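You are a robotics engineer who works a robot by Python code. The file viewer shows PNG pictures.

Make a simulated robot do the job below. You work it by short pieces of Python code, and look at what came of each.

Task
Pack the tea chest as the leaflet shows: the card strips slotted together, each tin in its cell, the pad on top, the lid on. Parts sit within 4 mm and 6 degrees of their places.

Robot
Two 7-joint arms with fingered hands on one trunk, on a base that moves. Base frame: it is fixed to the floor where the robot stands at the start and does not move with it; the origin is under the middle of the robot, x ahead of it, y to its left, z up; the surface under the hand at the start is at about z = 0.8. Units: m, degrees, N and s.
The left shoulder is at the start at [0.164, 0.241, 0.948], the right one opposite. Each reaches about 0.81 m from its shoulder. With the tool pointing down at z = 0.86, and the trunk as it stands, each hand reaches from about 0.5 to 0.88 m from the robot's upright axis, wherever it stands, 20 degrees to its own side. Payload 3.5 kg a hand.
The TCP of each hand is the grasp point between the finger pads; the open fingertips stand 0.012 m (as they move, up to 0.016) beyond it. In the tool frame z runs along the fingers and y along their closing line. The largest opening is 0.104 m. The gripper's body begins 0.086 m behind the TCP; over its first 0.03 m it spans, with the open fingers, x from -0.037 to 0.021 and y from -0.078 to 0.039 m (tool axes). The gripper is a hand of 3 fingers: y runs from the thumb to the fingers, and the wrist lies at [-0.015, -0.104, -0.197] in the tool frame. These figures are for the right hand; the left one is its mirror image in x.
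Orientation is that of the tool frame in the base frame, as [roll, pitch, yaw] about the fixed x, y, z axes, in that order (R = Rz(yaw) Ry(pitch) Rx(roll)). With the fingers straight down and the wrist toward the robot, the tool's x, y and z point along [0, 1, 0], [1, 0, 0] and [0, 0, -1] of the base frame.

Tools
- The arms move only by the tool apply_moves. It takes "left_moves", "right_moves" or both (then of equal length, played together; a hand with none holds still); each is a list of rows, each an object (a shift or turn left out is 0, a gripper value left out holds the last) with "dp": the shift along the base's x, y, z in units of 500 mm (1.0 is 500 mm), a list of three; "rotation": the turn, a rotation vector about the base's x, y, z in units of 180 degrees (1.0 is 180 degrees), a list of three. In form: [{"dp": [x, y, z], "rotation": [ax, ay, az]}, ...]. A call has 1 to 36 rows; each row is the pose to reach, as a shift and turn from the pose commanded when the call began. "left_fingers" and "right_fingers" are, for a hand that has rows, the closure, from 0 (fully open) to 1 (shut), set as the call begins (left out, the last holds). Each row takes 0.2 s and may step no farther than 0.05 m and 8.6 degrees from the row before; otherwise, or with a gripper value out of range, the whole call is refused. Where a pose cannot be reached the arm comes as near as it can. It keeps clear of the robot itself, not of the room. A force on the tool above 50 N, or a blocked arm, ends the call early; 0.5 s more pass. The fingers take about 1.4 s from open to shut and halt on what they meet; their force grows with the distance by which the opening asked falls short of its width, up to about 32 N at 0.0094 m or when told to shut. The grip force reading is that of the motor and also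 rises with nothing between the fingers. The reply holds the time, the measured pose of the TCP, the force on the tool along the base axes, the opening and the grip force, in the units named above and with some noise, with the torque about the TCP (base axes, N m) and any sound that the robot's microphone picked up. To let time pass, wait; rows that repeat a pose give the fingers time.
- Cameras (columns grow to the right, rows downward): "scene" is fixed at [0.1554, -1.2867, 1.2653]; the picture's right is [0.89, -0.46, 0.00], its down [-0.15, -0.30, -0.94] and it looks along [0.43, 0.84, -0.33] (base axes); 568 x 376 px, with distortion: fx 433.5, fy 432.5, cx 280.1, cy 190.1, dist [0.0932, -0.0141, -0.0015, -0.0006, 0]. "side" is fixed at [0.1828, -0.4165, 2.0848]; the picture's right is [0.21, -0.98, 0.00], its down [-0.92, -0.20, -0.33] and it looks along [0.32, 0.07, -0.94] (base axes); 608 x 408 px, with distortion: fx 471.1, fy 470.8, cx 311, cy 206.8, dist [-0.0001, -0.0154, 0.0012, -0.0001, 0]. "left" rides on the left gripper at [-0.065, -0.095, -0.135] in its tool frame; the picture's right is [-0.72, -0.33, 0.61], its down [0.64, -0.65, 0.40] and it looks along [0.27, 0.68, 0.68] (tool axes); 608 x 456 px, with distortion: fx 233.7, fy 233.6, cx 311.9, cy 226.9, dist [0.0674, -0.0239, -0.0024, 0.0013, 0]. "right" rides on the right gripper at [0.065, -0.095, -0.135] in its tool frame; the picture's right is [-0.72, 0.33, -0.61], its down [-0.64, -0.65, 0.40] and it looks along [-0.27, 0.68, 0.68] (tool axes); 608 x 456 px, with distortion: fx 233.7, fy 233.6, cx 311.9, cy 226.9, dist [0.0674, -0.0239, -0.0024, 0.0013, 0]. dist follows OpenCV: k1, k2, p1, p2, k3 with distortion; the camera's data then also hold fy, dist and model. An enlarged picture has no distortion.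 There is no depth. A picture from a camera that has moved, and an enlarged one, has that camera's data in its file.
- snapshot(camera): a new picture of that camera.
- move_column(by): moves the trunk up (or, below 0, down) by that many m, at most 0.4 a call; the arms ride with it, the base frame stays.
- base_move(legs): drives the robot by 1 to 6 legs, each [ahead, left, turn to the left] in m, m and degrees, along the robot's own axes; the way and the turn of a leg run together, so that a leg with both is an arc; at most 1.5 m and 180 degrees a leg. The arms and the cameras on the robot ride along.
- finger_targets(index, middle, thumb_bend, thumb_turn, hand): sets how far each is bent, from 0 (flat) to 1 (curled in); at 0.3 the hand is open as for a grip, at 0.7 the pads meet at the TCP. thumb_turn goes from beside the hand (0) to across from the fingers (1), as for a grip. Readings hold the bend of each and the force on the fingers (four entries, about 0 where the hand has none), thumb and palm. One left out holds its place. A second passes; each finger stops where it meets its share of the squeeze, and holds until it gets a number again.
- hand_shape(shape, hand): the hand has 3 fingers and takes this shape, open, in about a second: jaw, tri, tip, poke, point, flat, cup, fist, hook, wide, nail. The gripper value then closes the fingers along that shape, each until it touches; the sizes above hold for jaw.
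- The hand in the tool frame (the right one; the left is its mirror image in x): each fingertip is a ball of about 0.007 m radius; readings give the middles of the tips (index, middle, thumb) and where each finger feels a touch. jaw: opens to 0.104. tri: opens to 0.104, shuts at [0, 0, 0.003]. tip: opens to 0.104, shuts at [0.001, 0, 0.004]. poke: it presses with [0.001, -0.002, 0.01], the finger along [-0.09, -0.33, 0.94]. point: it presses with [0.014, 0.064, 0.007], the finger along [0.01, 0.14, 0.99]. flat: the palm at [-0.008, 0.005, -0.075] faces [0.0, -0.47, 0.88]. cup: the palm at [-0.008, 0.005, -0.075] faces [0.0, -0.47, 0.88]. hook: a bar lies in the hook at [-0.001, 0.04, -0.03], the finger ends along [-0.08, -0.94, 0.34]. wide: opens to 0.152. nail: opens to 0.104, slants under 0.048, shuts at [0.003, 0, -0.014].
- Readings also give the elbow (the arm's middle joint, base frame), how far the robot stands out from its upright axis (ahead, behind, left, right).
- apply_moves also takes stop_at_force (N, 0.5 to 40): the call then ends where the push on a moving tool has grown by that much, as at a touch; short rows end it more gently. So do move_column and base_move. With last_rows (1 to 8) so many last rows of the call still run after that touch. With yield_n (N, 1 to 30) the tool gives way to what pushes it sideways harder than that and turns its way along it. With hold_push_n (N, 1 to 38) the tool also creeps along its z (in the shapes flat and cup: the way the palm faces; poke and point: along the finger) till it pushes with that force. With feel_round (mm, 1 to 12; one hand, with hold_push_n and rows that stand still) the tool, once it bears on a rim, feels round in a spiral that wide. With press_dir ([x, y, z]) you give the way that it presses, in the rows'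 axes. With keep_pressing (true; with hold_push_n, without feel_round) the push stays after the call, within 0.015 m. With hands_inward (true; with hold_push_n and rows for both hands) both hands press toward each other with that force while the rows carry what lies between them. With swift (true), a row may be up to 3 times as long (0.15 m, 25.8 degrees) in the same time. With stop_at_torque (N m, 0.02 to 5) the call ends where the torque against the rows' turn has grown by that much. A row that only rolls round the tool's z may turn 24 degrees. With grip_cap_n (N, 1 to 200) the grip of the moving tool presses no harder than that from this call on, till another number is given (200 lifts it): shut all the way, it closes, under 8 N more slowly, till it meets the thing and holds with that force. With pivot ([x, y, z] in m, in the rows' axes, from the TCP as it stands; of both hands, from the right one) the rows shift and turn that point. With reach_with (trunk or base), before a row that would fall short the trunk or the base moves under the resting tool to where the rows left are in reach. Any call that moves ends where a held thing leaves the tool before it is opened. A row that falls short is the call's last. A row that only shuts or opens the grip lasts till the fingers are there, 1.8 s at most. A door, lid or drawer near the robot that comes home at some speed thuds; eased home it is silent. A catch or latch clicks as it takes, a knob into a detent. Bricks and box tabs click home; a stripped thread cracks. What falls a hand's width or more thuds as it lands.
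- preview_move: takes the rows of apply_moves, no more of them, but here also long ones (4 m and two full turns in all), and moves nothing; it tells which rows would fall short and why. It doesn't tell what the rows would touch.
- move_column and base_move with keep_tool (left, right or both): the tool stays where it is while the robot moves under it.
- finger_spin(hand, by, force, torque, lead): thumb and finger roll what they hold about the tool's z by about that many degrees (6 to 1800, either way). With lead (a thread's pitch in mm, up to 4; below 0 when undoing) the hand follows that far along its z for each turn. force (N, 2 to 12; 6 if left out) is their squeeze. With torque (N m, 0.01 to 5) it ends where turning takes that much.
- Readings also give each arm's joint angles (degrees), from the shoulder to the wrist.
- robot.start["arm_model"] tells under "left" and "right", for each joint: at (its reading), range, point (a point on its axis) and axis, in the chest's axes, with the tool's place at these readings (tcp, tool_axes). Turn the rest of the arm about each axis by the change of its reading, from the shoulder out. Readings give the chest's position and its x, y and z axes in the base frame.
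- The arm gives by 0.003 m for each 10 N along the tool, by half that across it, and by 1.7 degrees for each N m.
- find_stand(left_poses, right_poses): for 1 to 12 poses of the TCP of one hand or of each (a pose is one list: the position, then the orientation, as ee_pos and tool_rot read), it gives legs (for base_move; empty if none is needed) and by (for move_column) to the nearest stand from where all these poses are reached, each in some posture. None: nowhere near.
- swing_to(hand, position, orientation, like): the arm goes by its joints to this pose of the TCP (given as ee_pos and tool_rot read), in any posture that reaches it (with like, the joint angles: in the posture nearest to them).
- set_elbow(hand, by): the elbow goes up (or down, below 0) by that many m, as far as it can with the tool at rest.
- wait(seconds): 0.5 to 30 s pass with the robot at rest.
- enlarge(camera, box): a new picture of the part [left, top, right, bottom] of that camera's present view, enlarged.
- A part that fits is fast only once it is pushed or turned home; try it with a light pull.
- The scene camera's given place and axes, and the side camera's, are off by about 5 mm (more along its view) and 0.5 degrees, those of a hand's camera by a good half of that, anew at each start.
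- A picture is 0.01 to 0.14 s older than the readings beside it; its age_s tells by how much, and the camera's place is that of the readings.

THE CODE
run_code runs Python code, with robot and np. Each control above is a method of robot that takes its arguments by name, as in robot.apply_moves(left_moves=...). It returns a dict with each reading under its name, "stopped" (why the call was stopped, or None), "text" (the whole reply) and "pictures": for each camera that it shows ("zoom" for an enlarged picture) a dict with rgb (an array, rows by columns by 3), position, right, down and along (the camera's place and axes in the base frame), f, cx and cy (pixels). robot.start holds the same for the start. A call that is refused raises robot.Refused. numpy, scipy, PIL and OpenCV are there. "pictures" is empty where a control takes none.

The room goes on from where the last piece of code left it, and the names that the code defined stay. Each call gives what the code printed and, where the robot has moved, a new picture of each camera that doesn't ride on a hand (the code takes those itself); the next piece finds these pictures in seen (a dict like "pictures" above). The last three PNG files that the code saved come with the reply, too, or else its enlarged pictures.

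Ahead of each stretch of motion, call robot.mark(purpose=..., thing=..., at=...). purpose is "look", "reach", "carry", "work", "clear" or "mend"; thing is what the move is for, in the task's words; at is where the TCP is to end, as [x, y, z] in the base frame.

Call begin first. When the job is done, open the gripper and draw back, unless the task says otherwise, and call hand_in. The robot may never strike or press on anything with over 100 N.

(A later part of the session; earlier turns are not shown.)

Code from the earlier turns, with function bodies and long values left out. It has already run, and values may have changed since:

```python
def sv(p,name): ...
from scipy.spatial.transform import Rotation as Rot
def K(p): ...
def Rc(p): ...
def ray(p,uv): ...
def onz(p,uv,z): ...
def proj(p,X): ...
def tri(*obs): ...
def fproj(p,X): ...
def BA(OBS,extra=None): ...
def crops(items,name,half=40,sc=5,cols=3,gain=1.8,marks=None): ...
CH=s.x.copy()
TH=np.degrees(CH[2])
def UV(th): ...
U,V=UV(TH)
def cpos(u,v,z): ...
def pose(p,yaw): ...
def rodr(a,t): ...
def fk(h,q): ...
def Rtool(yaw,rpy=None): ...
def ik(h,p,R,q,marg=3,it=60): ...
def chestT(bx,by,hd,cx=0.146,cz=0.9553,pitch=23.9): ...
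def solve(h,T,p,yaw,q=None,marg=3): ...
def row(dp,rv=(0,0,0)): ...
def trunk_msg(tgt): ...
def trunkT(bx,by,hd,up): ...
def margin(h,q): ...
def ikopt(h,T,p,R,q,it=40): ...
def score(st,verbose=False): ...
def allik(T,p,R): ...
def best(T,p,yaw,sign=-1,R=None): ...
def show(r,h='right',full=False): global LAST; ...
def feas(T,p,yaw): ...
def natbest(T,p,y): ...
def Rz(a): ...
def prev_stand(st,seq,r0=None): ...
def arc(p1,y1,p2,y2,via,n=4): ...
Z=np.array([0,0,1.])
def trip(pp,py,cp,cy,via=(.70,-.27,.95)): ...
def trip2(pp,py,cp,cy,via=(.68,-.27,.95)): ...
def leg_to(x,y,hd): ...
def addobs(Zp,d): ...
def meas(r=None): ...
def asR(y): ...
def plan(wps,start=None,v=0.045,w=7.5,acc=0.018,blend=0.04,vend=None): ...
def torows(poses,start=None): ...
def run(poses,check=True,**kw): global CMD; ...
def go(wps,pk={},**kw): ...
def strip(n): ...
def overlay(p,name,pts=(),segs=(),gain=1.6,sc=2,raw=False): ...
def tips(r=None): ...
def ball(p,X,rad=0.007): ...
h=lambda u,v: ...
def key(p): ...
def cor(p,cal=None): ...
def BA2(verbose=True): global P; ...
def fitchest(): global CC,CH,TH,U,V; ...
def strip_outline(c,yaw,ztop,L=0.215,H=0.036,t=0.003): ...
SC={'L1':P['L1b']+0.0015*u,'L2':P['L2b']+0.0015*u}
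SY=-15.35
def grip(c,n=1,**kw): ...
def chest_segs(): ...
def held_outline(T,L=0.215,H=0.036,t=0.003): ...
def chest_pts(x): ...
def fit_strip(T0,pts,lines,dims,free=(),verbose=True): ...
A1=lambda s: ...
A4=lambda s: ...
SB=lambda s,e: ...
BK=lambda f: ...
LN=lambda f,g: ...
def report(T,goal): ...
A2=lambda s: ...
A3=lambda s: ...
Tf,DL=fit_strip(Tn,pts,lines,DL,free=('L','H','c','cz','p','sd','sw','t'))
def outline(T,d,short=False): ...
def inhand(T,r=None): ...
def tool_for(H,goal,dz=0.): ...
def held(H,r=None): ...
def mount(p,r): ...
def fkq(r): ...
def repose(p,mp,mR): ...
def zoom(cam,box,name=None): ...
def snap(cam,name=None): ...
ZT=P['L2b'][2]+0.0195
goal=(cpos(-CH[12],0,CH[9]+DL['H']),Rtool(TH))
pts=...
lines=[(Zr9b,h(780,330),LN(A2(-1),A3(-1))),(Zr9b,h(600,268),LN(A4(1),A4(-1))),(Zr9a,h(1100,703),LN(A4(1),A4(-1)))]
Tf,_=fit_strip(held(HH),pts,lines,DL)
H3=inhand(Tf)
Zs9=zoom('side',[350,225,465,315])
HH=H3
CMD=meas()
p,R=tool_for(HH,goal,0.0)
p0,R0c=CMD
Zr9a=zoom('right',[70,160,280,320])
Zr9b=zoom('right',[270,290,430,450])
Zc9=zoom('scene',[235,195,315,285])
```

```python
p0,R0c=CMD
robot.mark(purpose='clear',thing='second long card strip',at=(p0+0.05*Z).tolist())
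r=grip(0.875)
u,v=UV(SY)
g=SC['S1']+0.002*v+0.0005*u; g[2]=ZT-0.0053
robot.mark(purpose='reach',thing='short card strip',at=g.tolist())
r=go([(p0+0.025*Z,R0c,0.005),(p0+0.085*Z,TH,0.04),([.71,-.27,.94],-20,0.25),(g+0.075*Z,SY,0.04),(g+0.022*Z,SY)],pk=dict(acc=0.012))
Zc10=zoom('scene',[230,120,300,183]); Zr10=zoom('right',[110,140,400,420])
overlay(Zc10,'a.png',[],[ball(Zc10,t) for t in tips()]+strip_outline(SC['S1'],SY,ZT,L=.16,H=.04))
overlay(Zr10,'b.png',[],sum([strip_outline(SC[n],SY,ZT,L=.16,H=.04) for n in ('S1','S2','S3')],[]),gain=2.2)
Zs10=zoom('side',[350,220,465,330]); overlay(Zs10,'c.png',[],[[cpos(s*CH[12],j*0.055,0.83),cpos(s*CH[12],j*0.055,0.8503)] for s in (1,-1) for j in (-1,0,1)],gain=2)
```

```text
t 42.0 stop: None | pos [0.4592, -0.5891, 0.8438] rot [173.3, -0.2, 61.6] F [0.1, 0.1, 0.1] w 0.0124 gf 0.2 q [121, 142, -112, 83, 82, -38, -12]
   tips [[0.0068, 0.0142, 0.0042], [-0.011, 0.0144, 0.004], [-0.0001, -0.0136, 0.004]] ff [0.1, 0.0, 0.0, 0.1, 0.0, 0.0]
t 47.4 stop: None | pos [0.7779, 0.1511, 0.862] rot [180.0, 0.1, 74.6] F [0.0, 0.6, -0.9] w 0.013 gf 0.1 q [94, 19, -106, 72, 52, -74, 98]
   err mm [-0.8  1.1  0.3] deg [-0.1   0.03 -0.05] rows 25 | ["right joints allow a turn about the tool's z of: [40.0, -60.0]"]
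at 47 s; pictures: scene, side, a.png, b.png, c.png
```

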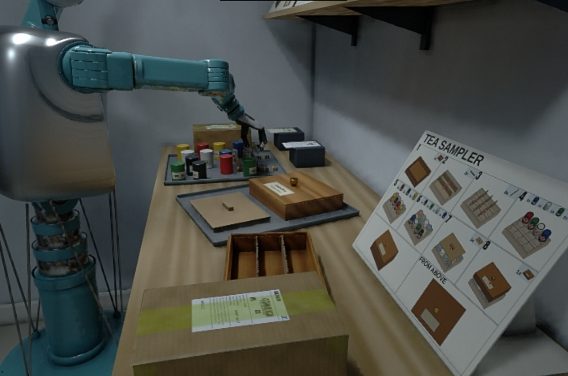

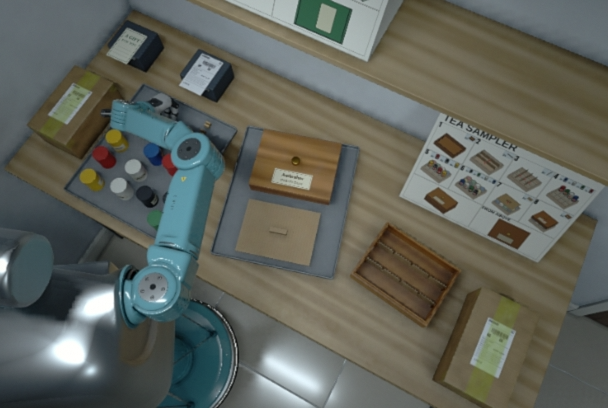

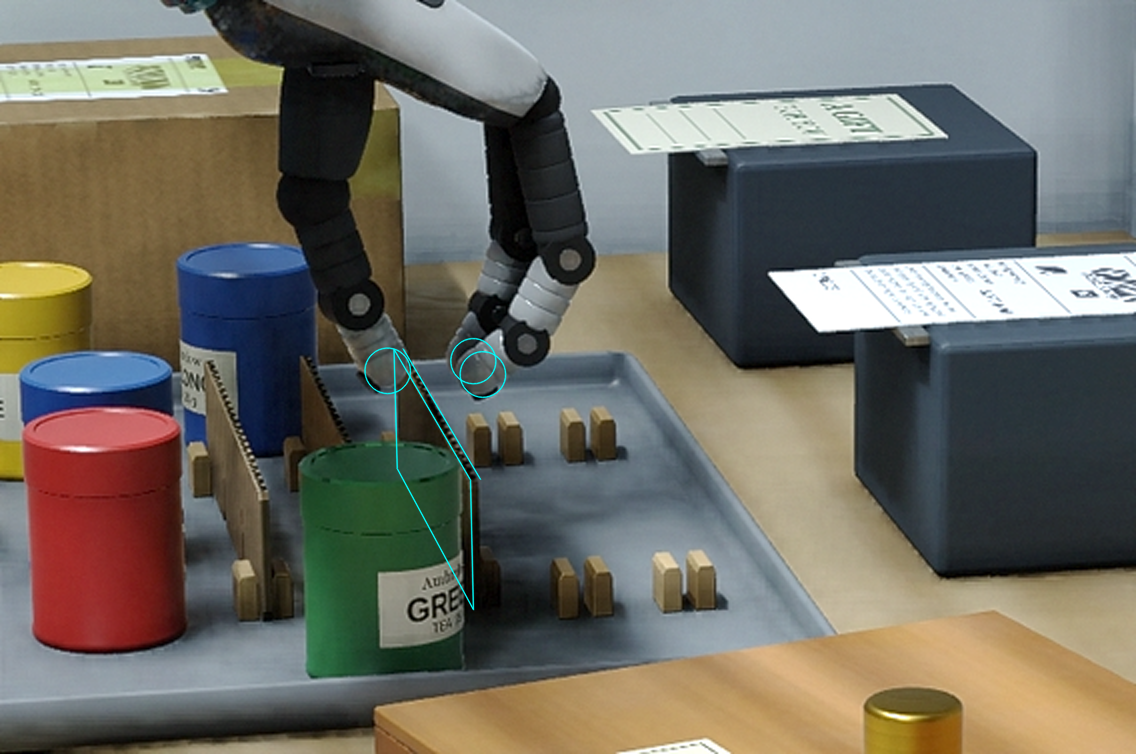

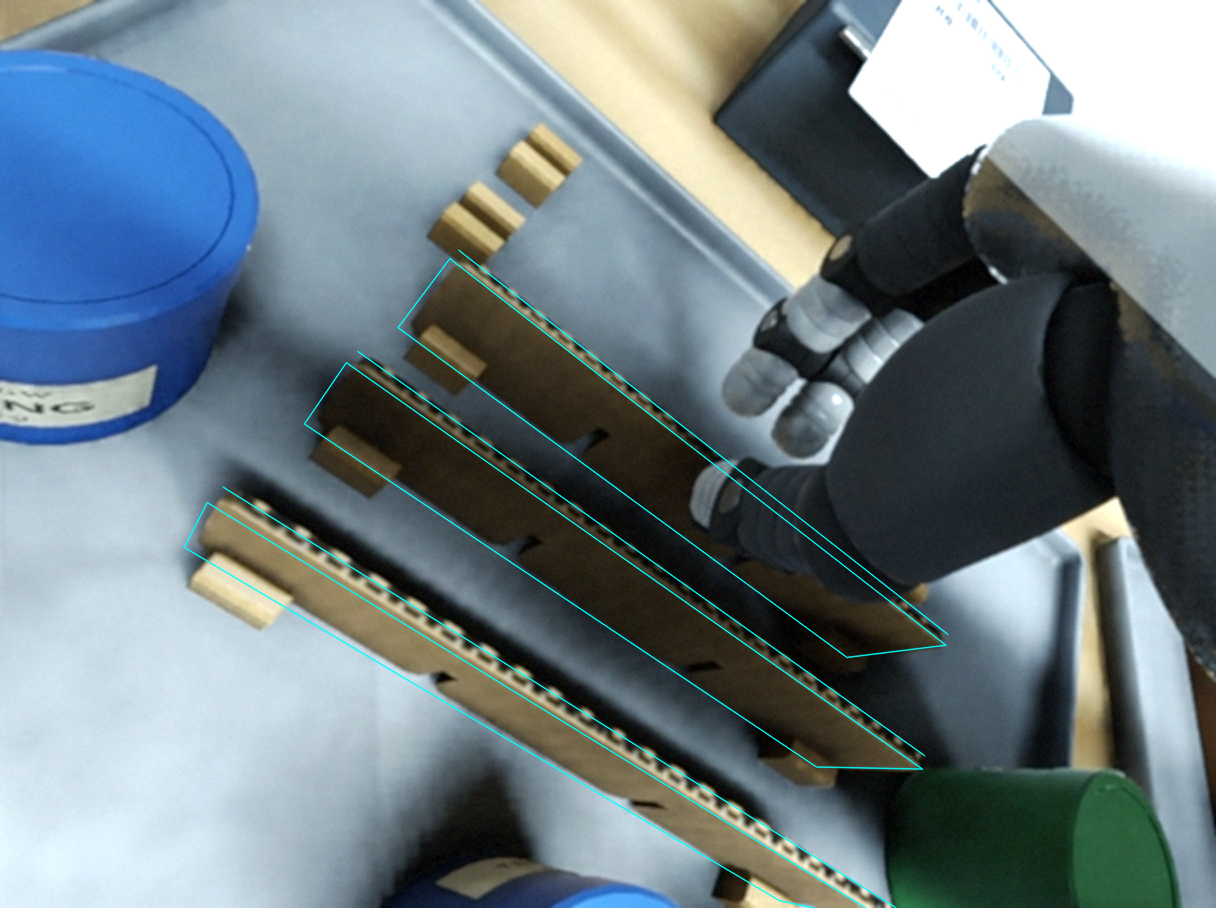

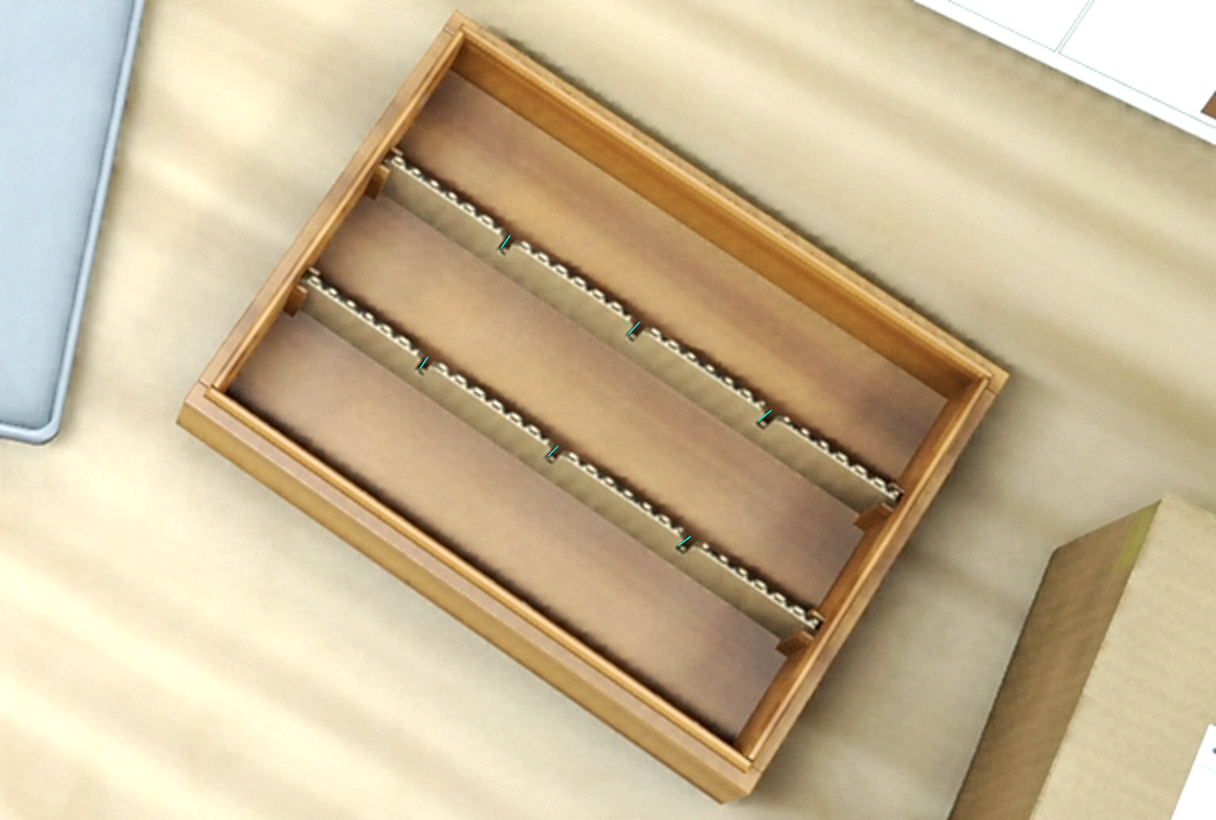

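```python
DS=dict(DL); DS.update(L=0.160,p=0.0275,sd=0.0205)
r=go([(g,SY)],pk=dict(v=0.012,acc=0.008))
r=grip(1.0,n=3,grip_cap_n=15)
GP,GR=meas()
assert r['right_finger_force']>5 and r['right_finger forces'][4]>3
goal=(cpos(0,-0.055,CH[9]+DL['H']),Rtool(TH-90))
Hguess=(np.array([-0.002,0.0008,-0.0053]),Rot.from_rotvec(np.radians([3.5,0,-1])).as_matrix())
hov,Rh=tool_for(Hguess,goal,0.052)
robot.mark(purpose='carry',thing='short card strip',at=(hov-0.052*Z).tolist())
p0=CMD[0]
r=go([(p0+0.03*Z,SY,0.005),(p0+0.095*Z,SY,0.04),([.70,-.28,.955],-55,0.25),(hov+0.04*Z,Rh,0.04),(hov,Rh)],pk=dict(acc=0.009))
print(r['right_fingertips'],r['right_finger forces'])
def views(T,d,extra=(),boxes=([130,180,300,310],[270,270,410,400],[235,200,335,290])):
    Za=zoom('right',boxes[0]); Zb=zoom('right',boxes[1]); Zc=zoom('scene',boxes[2])
    for Zz,n in ((Za,'a.png'),(Zb,'b.png'),(Zc,'c.png')): overlay(Zz,n,[],outline(T,d)+list(extra),gain=2)
    return Za,Zb,Zc
def long_segs():
    S=[]
    for s in (1,-1):
        for j in (-1,0,1): S.append([cpos(s*CH[12],j*0.055,0.83),cpos(s*CH[12],j*0.055,0.8503)])
    return S
Za,Zb,Zc=views(held(Hguess),DS,long_segs())
```

```text
t 48.4 stop: None | pos [0.7783, 0.1501, 0.8391] rot [180.0, 0.1, 74.5] F [-0.9, 0.2, -0.6] w 0.013 gf 0.0 q [92, 18, -106, 70, 51, -72, 99]
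   err mm [-0.4  0.1 -0.6] deg [-0.1   0.03 -0.15] rows 4 | ["right joints allow a turn about the tool's z of: [40.0, -60.0]"]
t 49.9 stop: None | pos [0.7786, 0.15, 0.8395] rot [179.9, 0.1, 74.5] F [0.4, -0.4, 1.3] w 0.0 gf 15.0 q [92, 18, -106, 70, 51, -72, 99]
   tips [[0.006, 0.0049, 0.0045], [-0.0105, 0.0051, 0.0035], [0.0005, -0.0074, 0.004]] ff [8.9, 7.0, 0.0, 0.0, 14.7, 0.1]
t 55.6 stop: None | pos [0.4602, -0.6558, 0.8957] rot [176.5, 0.2, -24.3] F [0.3, -0.5, -0.2] w 0.0 gf 15.2 q [113, 114, -112, 70, 47, -82, 96]
   err mm [-1.6  1.  -1.3] deg [0.1  0.21 0.18] rows 27 | ["right joints allow a turn about the tool's z of: [30.0, -110.0]"]
[[0.0069, 0.0041, 0.0046], [-0.0093, 0.0051, 0.0042], [0.0017, -0.008, 0.0026]] [9.2, 5.7, 0.1, 0.1, 14.8, 0.0]
at 56 s; pictures: scene, side, a.png, b.png, c.png
```

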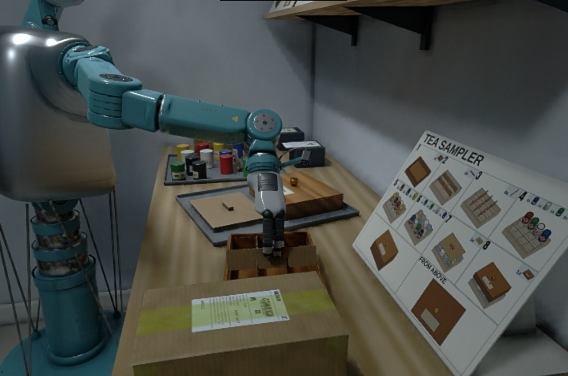

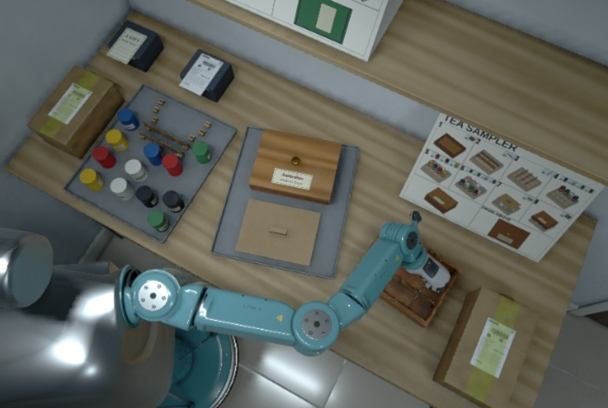

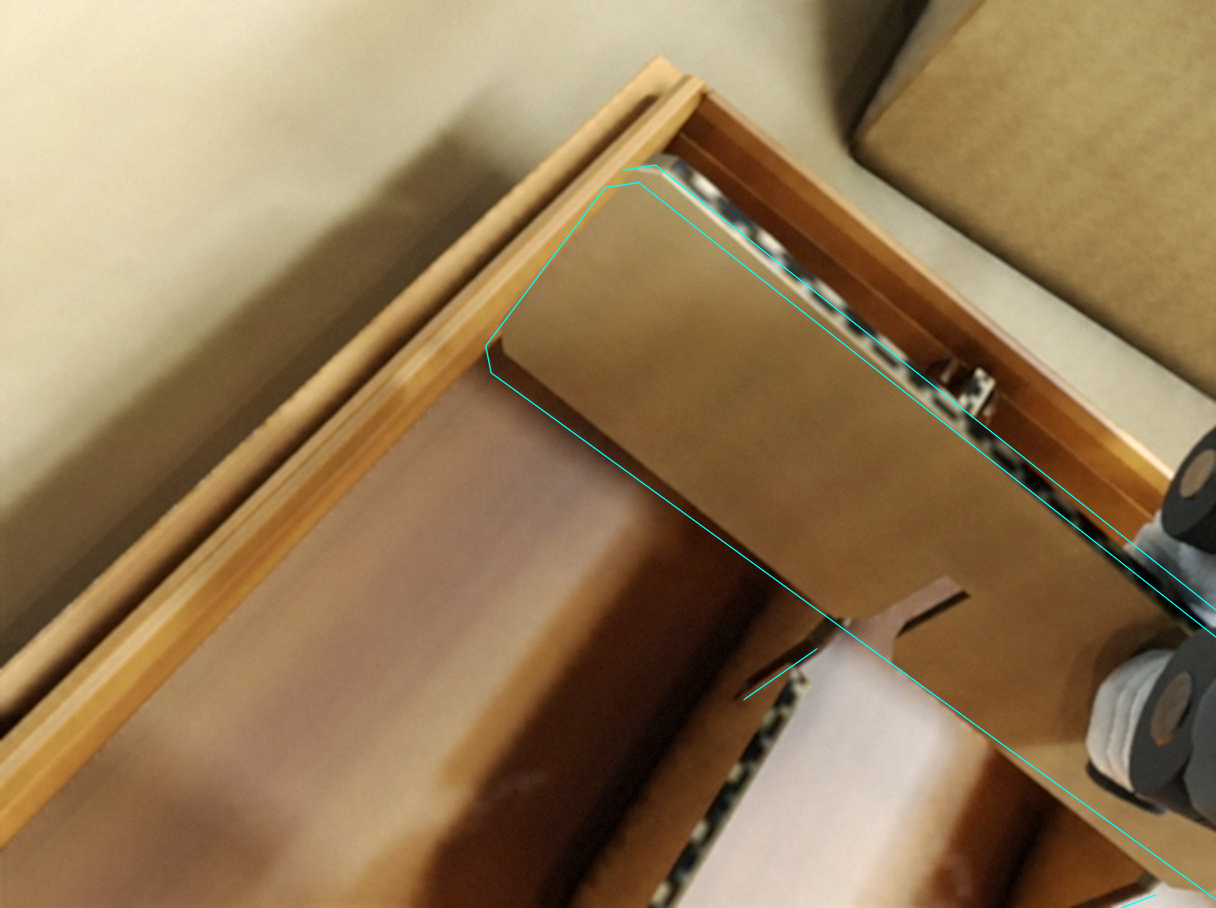

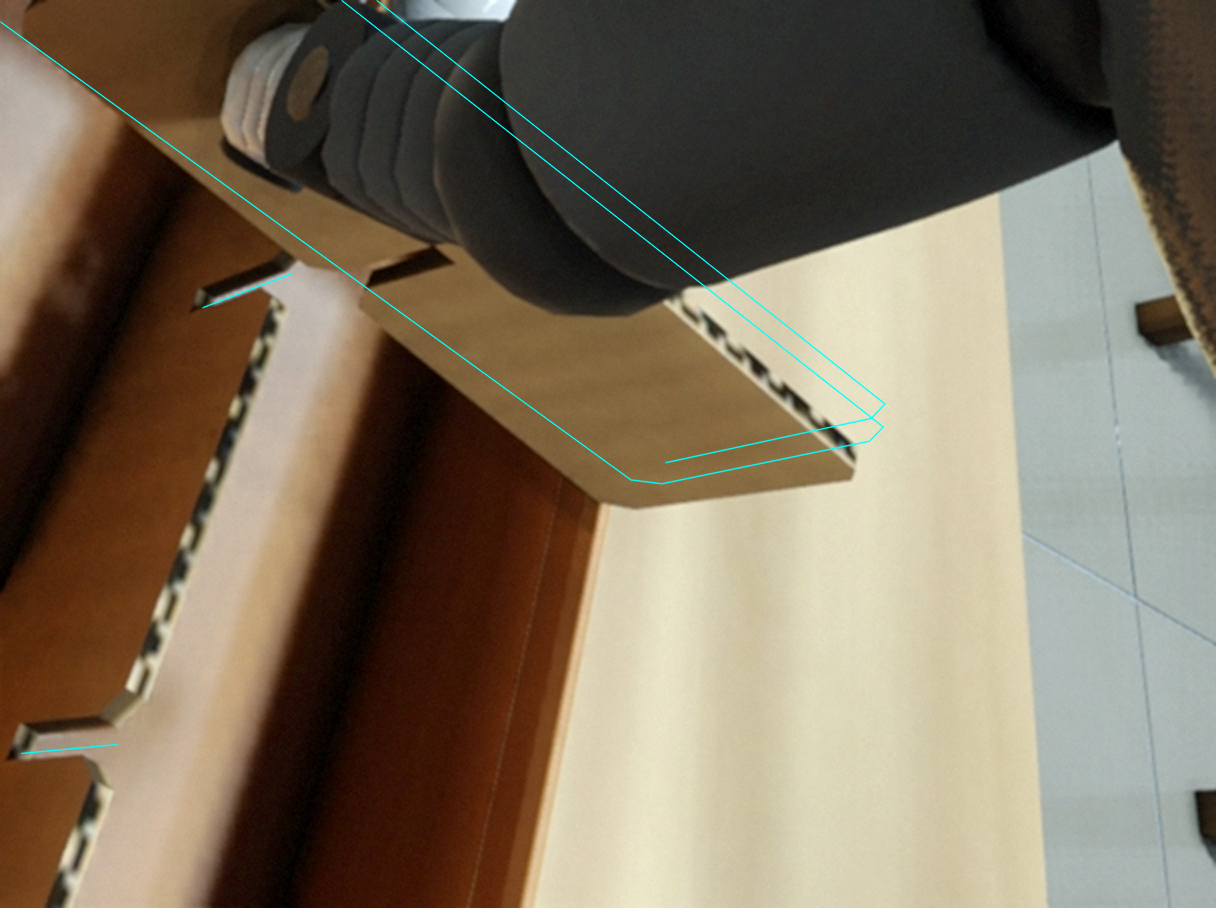

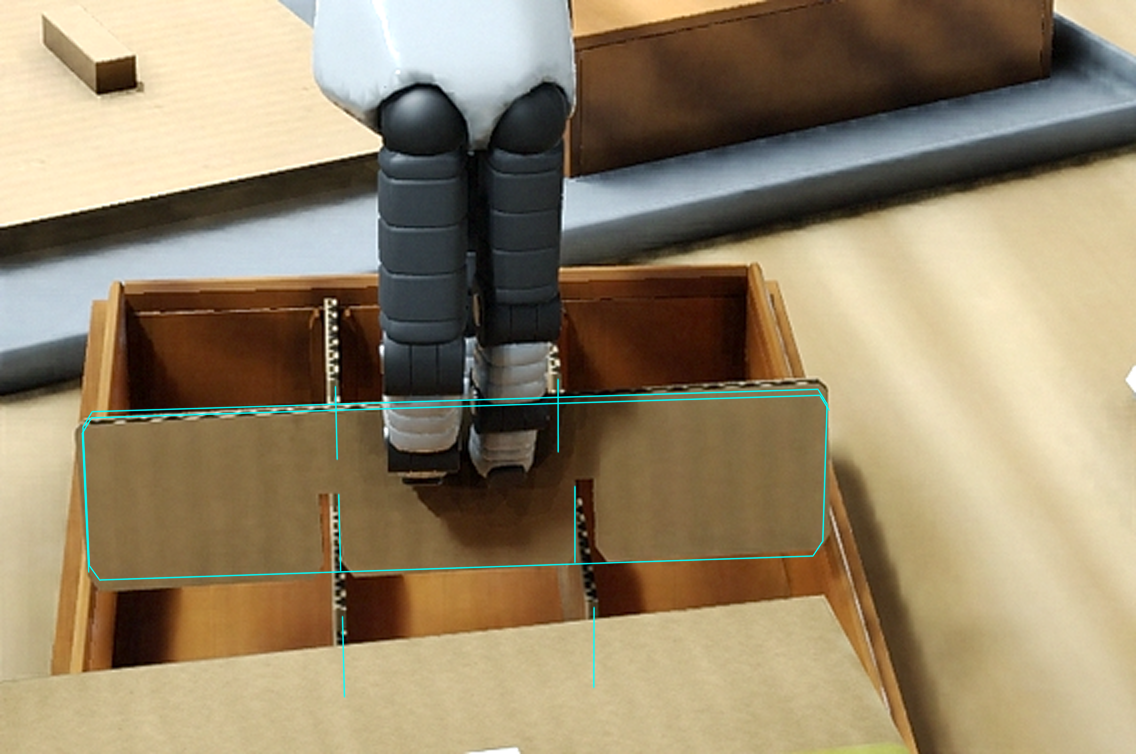

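```python
crops([(Za,h(645,175)),(Za,h(510,345)),(Za,h(940,600)),(Zb,h(845,465)),(Zb,h(620,500)),(Zb,h(415,270))],'a.png',half=30,sc=6,gain=2.4)
crops([(Zc,h(90,435)),(Zc,h(95,575)),(Zc,h(327,500)),(Zc,h(815,395)),(Zc,h(815,540)),(Zc,h(585,490))],'b.png',half=20,sc=9,gain=2.4)
Zs11=zoom('side',[385,255,475,330]); overlay(Zs11,'c.png',[],outline(held(Hguess),DS),gain=2)
```

```text
at 56 s; pictures: a.png, b.png, c.png
```

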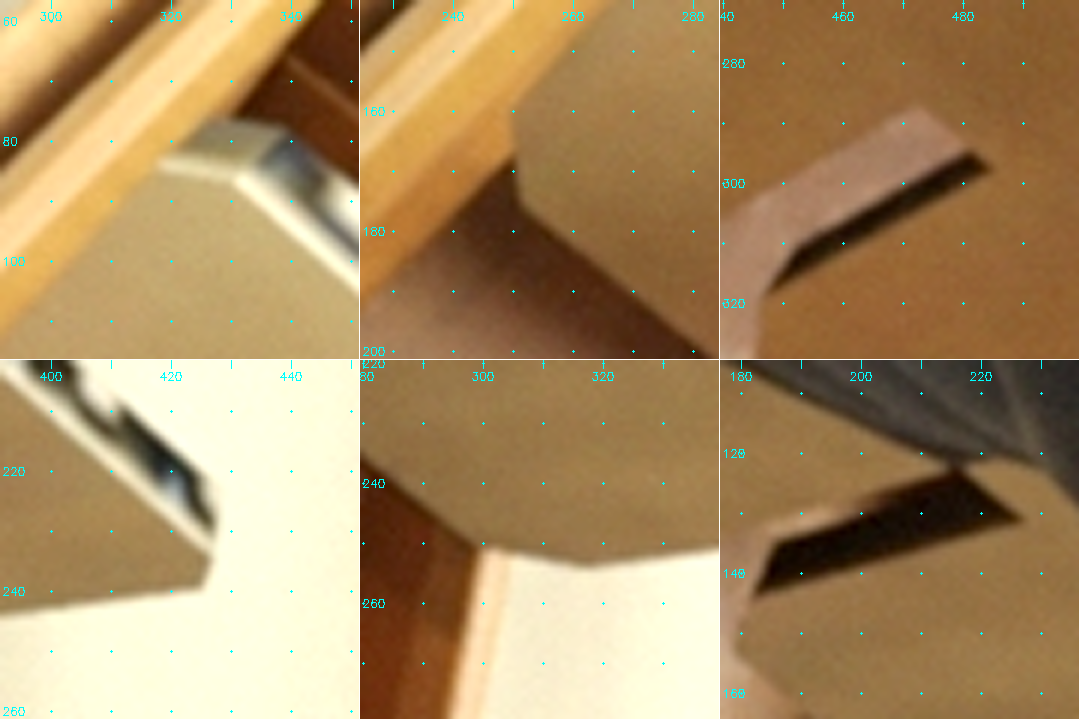

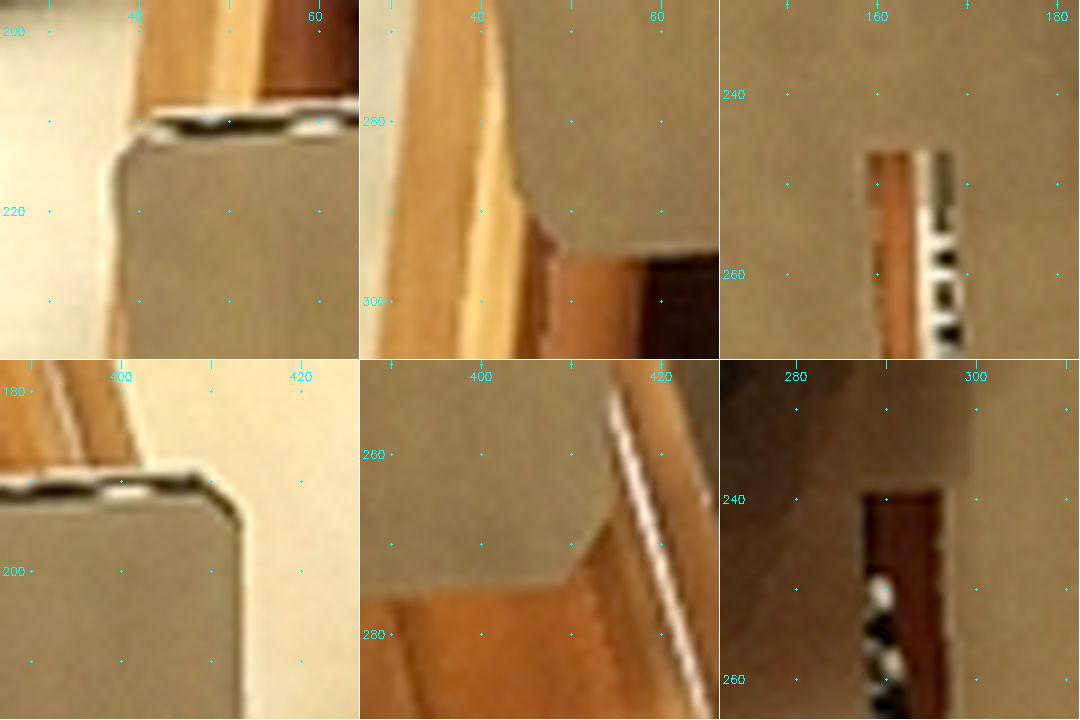

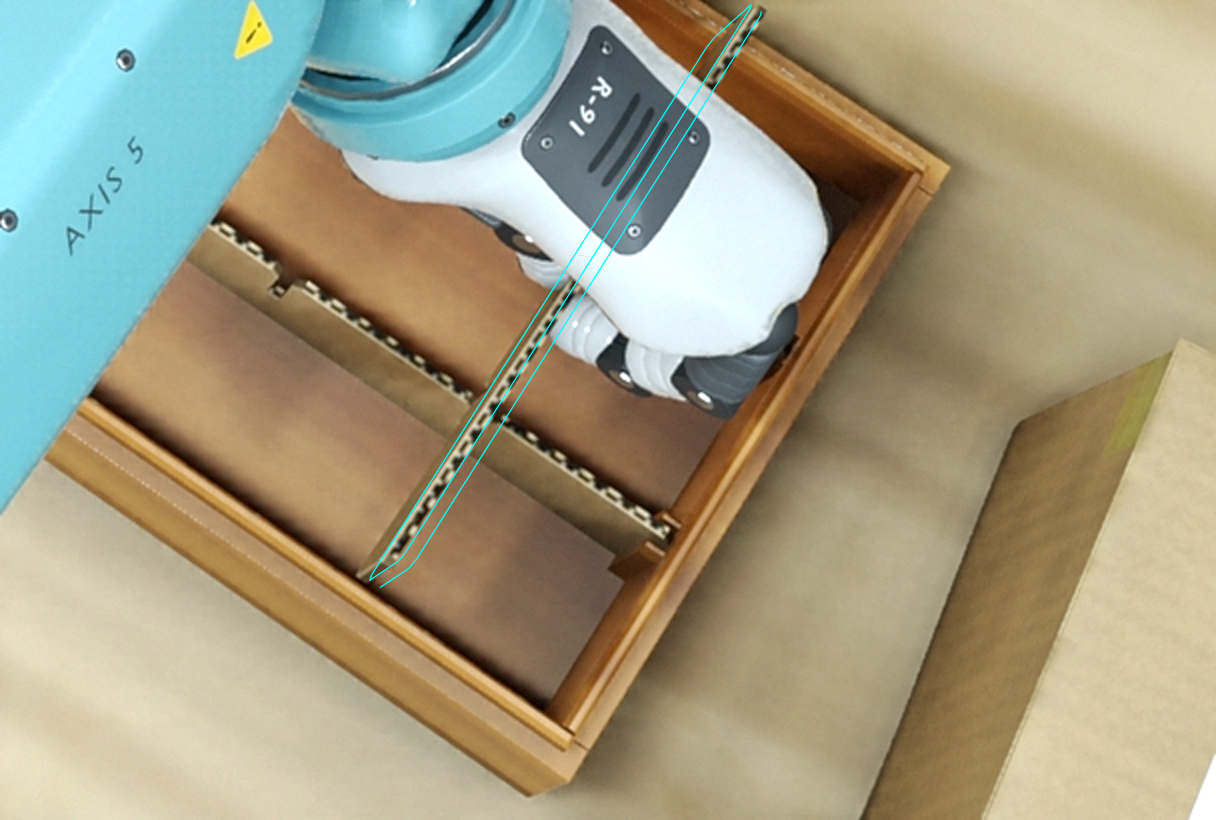

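```python
DS.update(c=0.0025,cz=0.003)
pts=[(Za,(330.5,87),A1(1)),(Za,(316,84.5),A2(1)),(Za,(250,161),A3(1)),(Za,(251.5,175.5),A4(1)),(Za,(472.5,287),SB(1,1)),(Za,(485,297.5),SB(1,-1)),
 (Zb,(427,234.5),A1(-1)),(Zb,(425,239.5),A2(-1)),(Zb,(317,254),A3(-1)),(Zb,(299,250.5),A4(-1)),(Zb,(216,122),SB(-1,1)),(Zb,(227,131),SB(-1,-1)),
 (Zc,(42,212.5),BK(A1(-1))),(Zc,(43.7,287),BK(A3(-1))),(Zc,(49.5,295.2),BK(A4(-1))),(Zc,(159,246.5),BK(SB(-1,-1))),(Zc,(168,246.2),BK(SB(-1,1))),
 (Zc,(407.5,192),BK(A1(1))),(Zc,(415,265),BK(A3(1))),(Zc,(409.5,274),BK(A4(1))),(Zc,(287.5,239.5),BK(SB(1,-1))),(Zc,(296,239),BK(SB(1,1)))]
lines=[(Zc,(37.5,218),LN(BK(A2(-1)),BK(A3(-1)))),(Zc,(413,200),LN(BK(A2(1)),BK(A3(1)))),(Zs11,h(566,288),LN(A1(1),A1(-1))),(Zs11,h(385,557),LN(A1(1),A1(-1))),(Zs11,h(765,12),LN(BK(A1(1)),BK(A1(-1))))]
Tf,DS=fit_strip(held(Hguess),pts,lines,DS,free=('L','c','cz','p','sd','sw')); report(Tf,goal)
Th,_=fit_strip(Tf,pts[:12],[],DS); report(Th,goal)
Ts,_=fit_strip(Tf,pts[12:],lines,DS); report(Ts,goal)
print(fproj(cor(Za),cpos(CH[4],-CH[3],CH[7])),h(659,56))
```

```text
res [2.5, -1.5, -1.3, 0.7, -2.4, -0.3, -0.6, -0.8, -0.0, -0.1, 0.1, -0.0, 3.4, -1.4, -0.6, 0.6, -0.1, 0.5, 2.3, 0.5, 1.2, -0.1, 1.1, 0.0, 1.1, -0.3, 1.3, 3.0, 1.6, 1.4, 0.9, 1.3, 0.4, 1.1, -1.0, -2.1, -1.3, 2.0, -1.0, 0.3, -0.5, 0.4, -0.5, 0.4, 0.6, -0.8, -1.4, -1.9, -0.2]
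{'L': 0.1606, 'H': 0.0407, 'c': 0.0024, 'p': 0.0275, 'sd': 0.0204, 'sw': 0.0037, 't': 0.0028, 'cz': 0.0034}
offset in goal axes (x along, y across, z down) mm [ -3.14  -1.97 -50.66] rot [-0.96  2.41  1.21]
res [2.7, -0.3, -0.9, 1.9, -1.1, -0.0, 0.8, -0.6, -0.3, -0.0, -0.2, 0.0, 1.8, -1.1, -2.1, 0.9, -1.0, 0.1, 1.5, 0.2, 0.2, -0.2, 0.1, -0.1]
{'L': 0.1606, 'H': 0.0407, 'c': 0.0024, 'p': 0.0275, 'sd': 0.0204, 'sw': 0.0037, 't': 0.0028, 'cz': 0.0034}
offset in goal axes (x along, y across, z down) mm [ -3.26  -1.7  -49.99] rot [-1.23  2.33  1.35]
res [1.1, -0.8, 1.0, 0.9, 1.3, -0.8, 0.9, 0.4, 0.4, 0.2, -0.6, -1.0, -1.9, 1.4, -1.7, -0.5, -0.6, 0.1, -0.6, 0.1, 0.6, -0.5, 0.0, 0.3, 0.4]
{'L': 0.1606, 'H': 0.0407, 'c': 0.0024, 'p': 0.0275, 'sd': 0.0204, 'sw': 0.0037, 't': 0.0028, 'cz': 0.0034}
offset in goal axes (x along, y across, z down) mm [ -3.03  -1.35 -50.88] rot [1.38 2.05 0.95]
[327.3029  25.1439] (329.25, 27.75)
at 56 s; pictures: none, as the robot has not moved
```

```python
HH=inhand(Tf); print(HH[0],np.degrees(Rot.from_matrix(HH[1]).as_rotvec()))
CMD=meas()
p,R=tool_for(HH,goal,0.0); p=p+0.0002*V
r=go([(p+0.0455*Z,R)],pk=dict(v=0.012,w=2.0,acc=0.006))
print(LAST['right_fingertips'],LAST['right_finger forces'])
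report(held(HH),goal)
Za,Zb,Zc=views((goal[0]+0.0455*Z,goal[1]),DS,long_segs())
```

```text
[-0.0033 -0.0009 -0.0054] [2.5586 2.6059 0.4712]
t 56.7 stop: None | pos [0.4626, -0.6597, 0.891] rot [177.4, 2.5, -23.3] F [0.7, 1.5, 1.3] w 0.0 gf 15.7 q [113, 112, -114, 65, 49, -80, 93]
   err mm [ 0.3 -1.3  0.6] deg [-0.09 -0.09 -0.23] rows 4 | ["right joints allow a turn about the tool's z of: [30.0, -110.0]"]
[[0.0069, 0.0041, 0.0046], [-0.0093, 0.0051, 0.0042], [0.0017, -0.008, 0.0026]] [9.4, 5.3, 0.0, 0.1, 14.7, 0.0]
offset in goal axes (x along, y across, z down) mm [  0.81   0.8  -46.1 ] rot [-0.05  0.12  0.23]
at 57 s; pictures: scene, side, a.png, b.png, c.png
```

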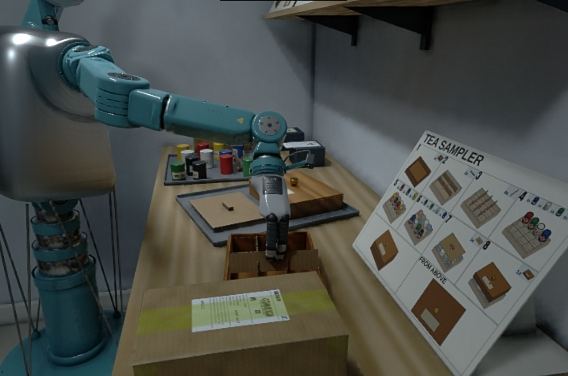

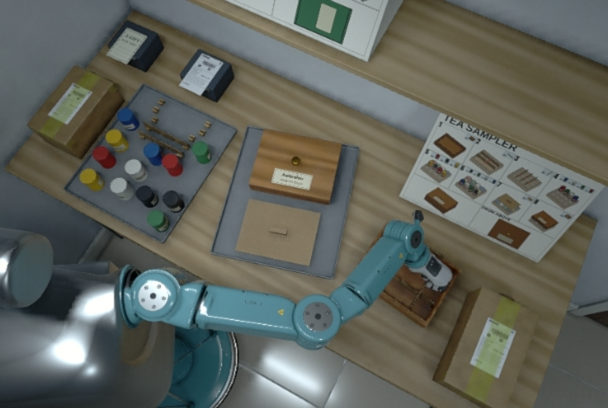

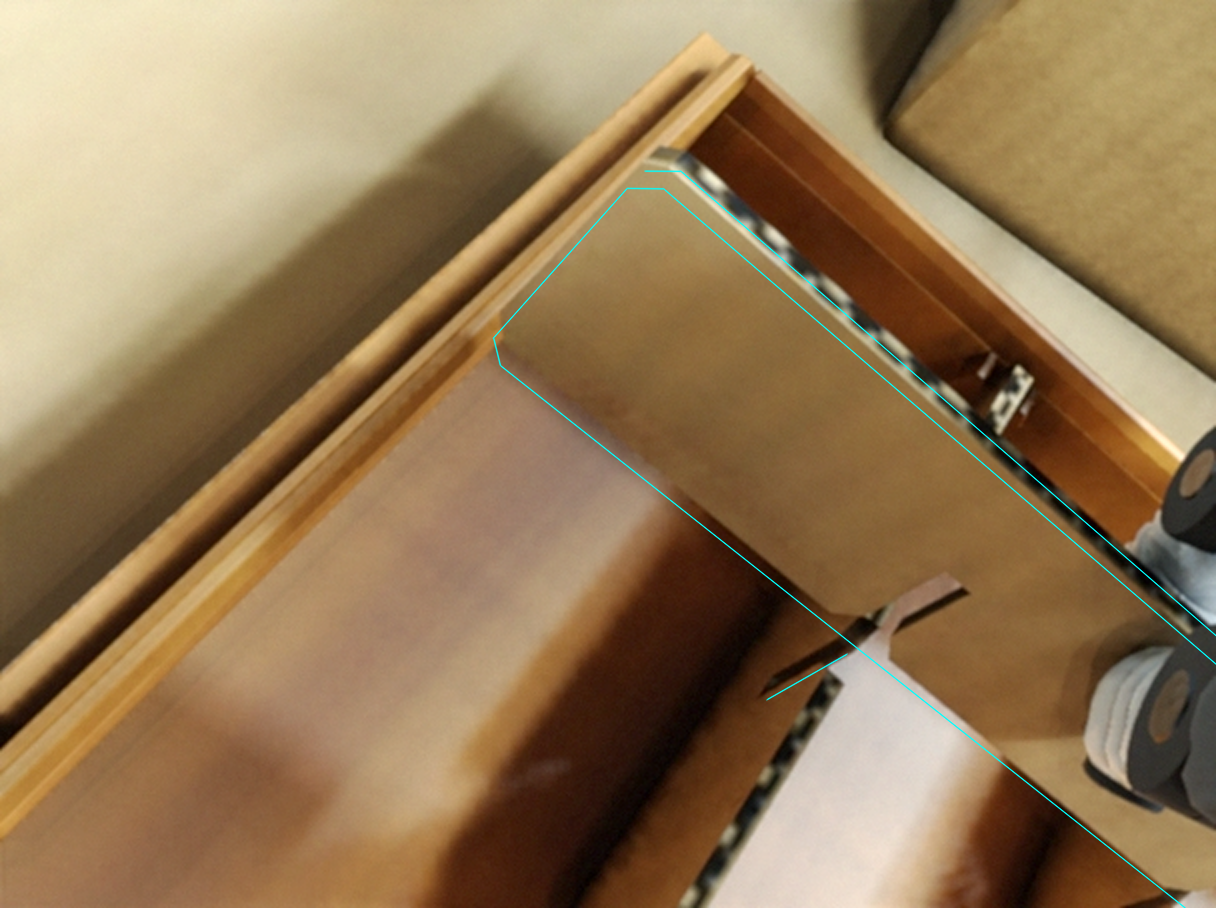

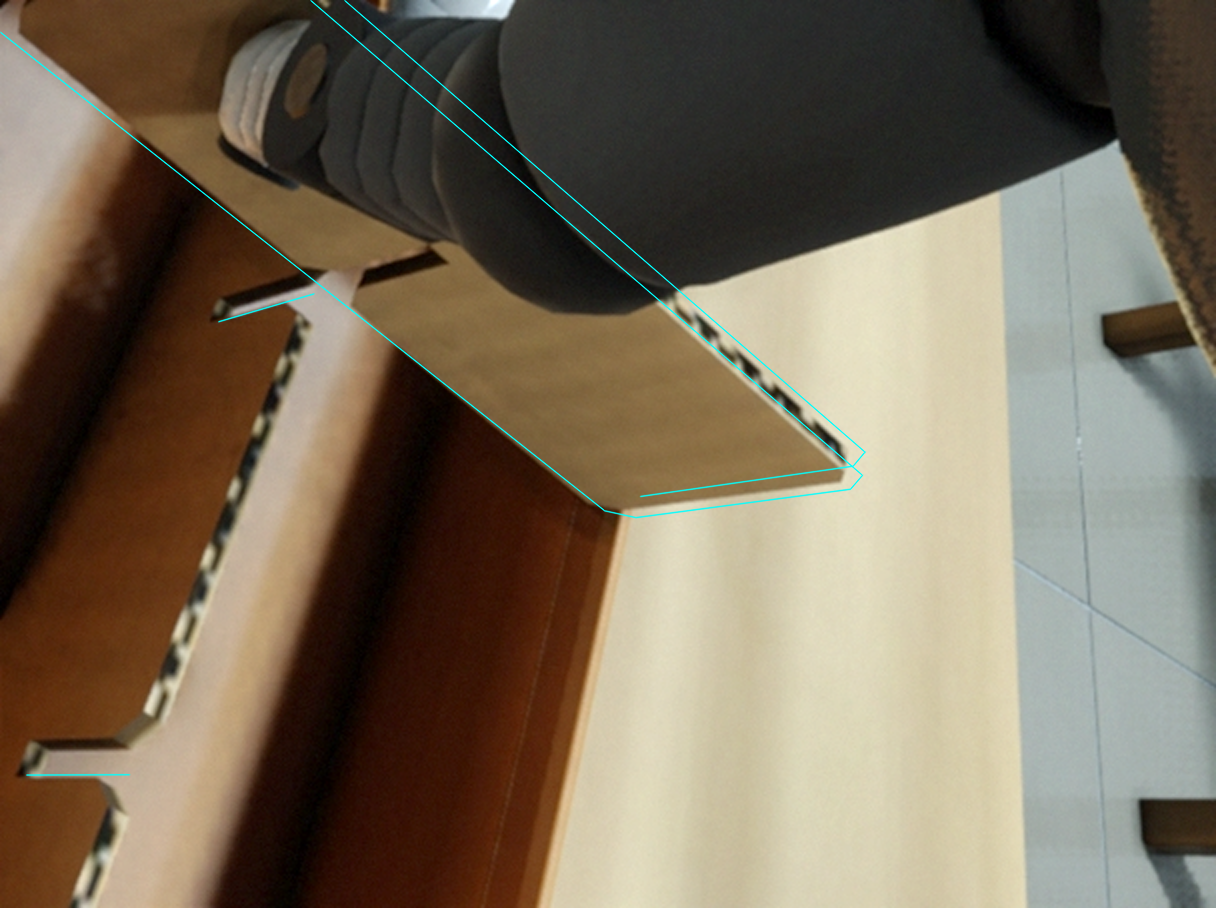

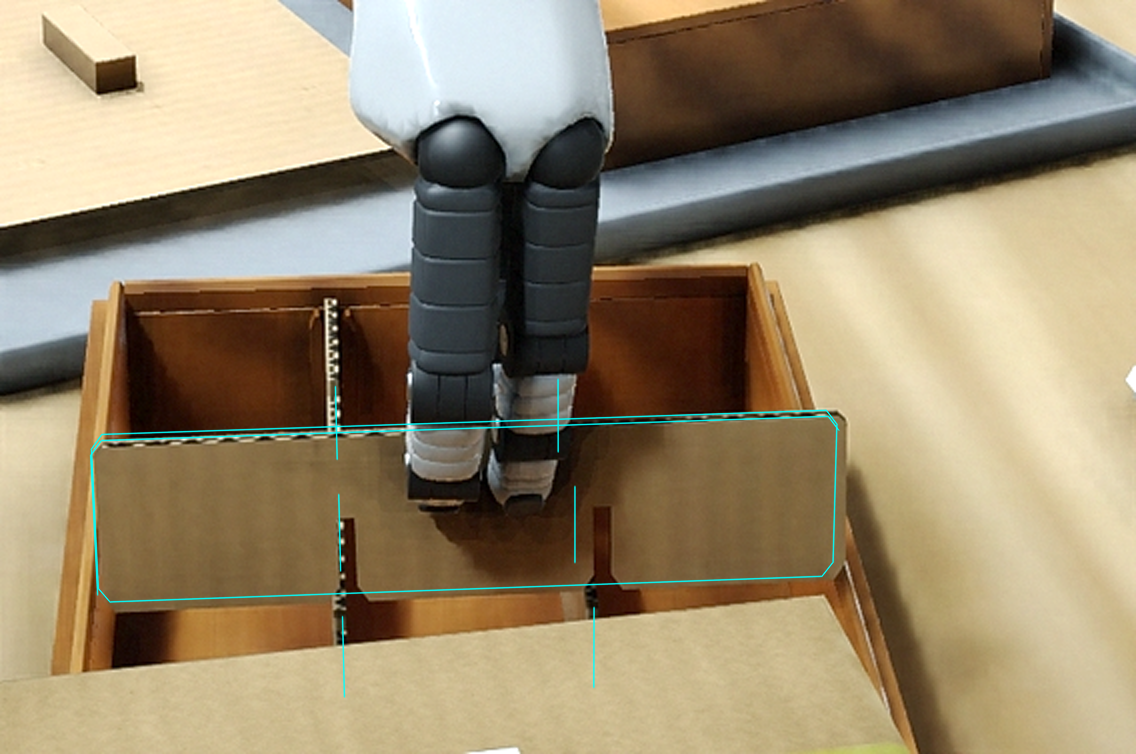

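```python
p=p-0.001*U+0.001*V; R=Rz(0.5)@R
ps_=plan([(p+0.0445*Z,R)],v=0.003,acc=0.003)
ps_+=plan([(p-0.0005*Z,R)],start=ps_[-1],v=0.005,acc=0.002,vend=0.003)
r=run(ps_,stop_at_force=4)
print(LAST['right_fingertips'],LAST['right_finger forces'])
report(held(HH),goal)
Za,Zb,Zc=views(goal,DS,long_segs())
```

```text
t 59.0 stop: stopped in row 9 (right hand): the force on the tool changed by as much as was asked; the commanded pose now lies on the row's line, as far along as the tool got | pos [0.4602, -0.659, 0.8707] rot [177.2, 2.3, -22.9] F [-3.2, 0.4, 2.7] w 0.0 gf 14.4 q [114, 112, -118, 65, 50, -77, 95]
   err mm [-1.5 -1.9 26.3] deg [-0.35 -0.19 -0.32] rows 13 | ["right joints allow a turn about the tool's z of: [30.0, -110.0]", "stopped in row 9 (right hand): the force on the tool changed by as much as was asked; the commanded pose now lies on the row's line, as far along as the tool got"]
[[0.0073, 0.0042, 0.0044], [-0.0117, 0.0053, 0.0037], [0.0008, -0.0067, 0.0031]] [10.2, 4.9, 0.0, 0.0, 14.9, 0.0]
offset in goal axes (x along, y across, z down) mm [ -1.7    1.11 -25.79] rot [-0.25  0.32 -0.18]
at 59 s; pictures: scene, side, a.png, b.png, c.png
```

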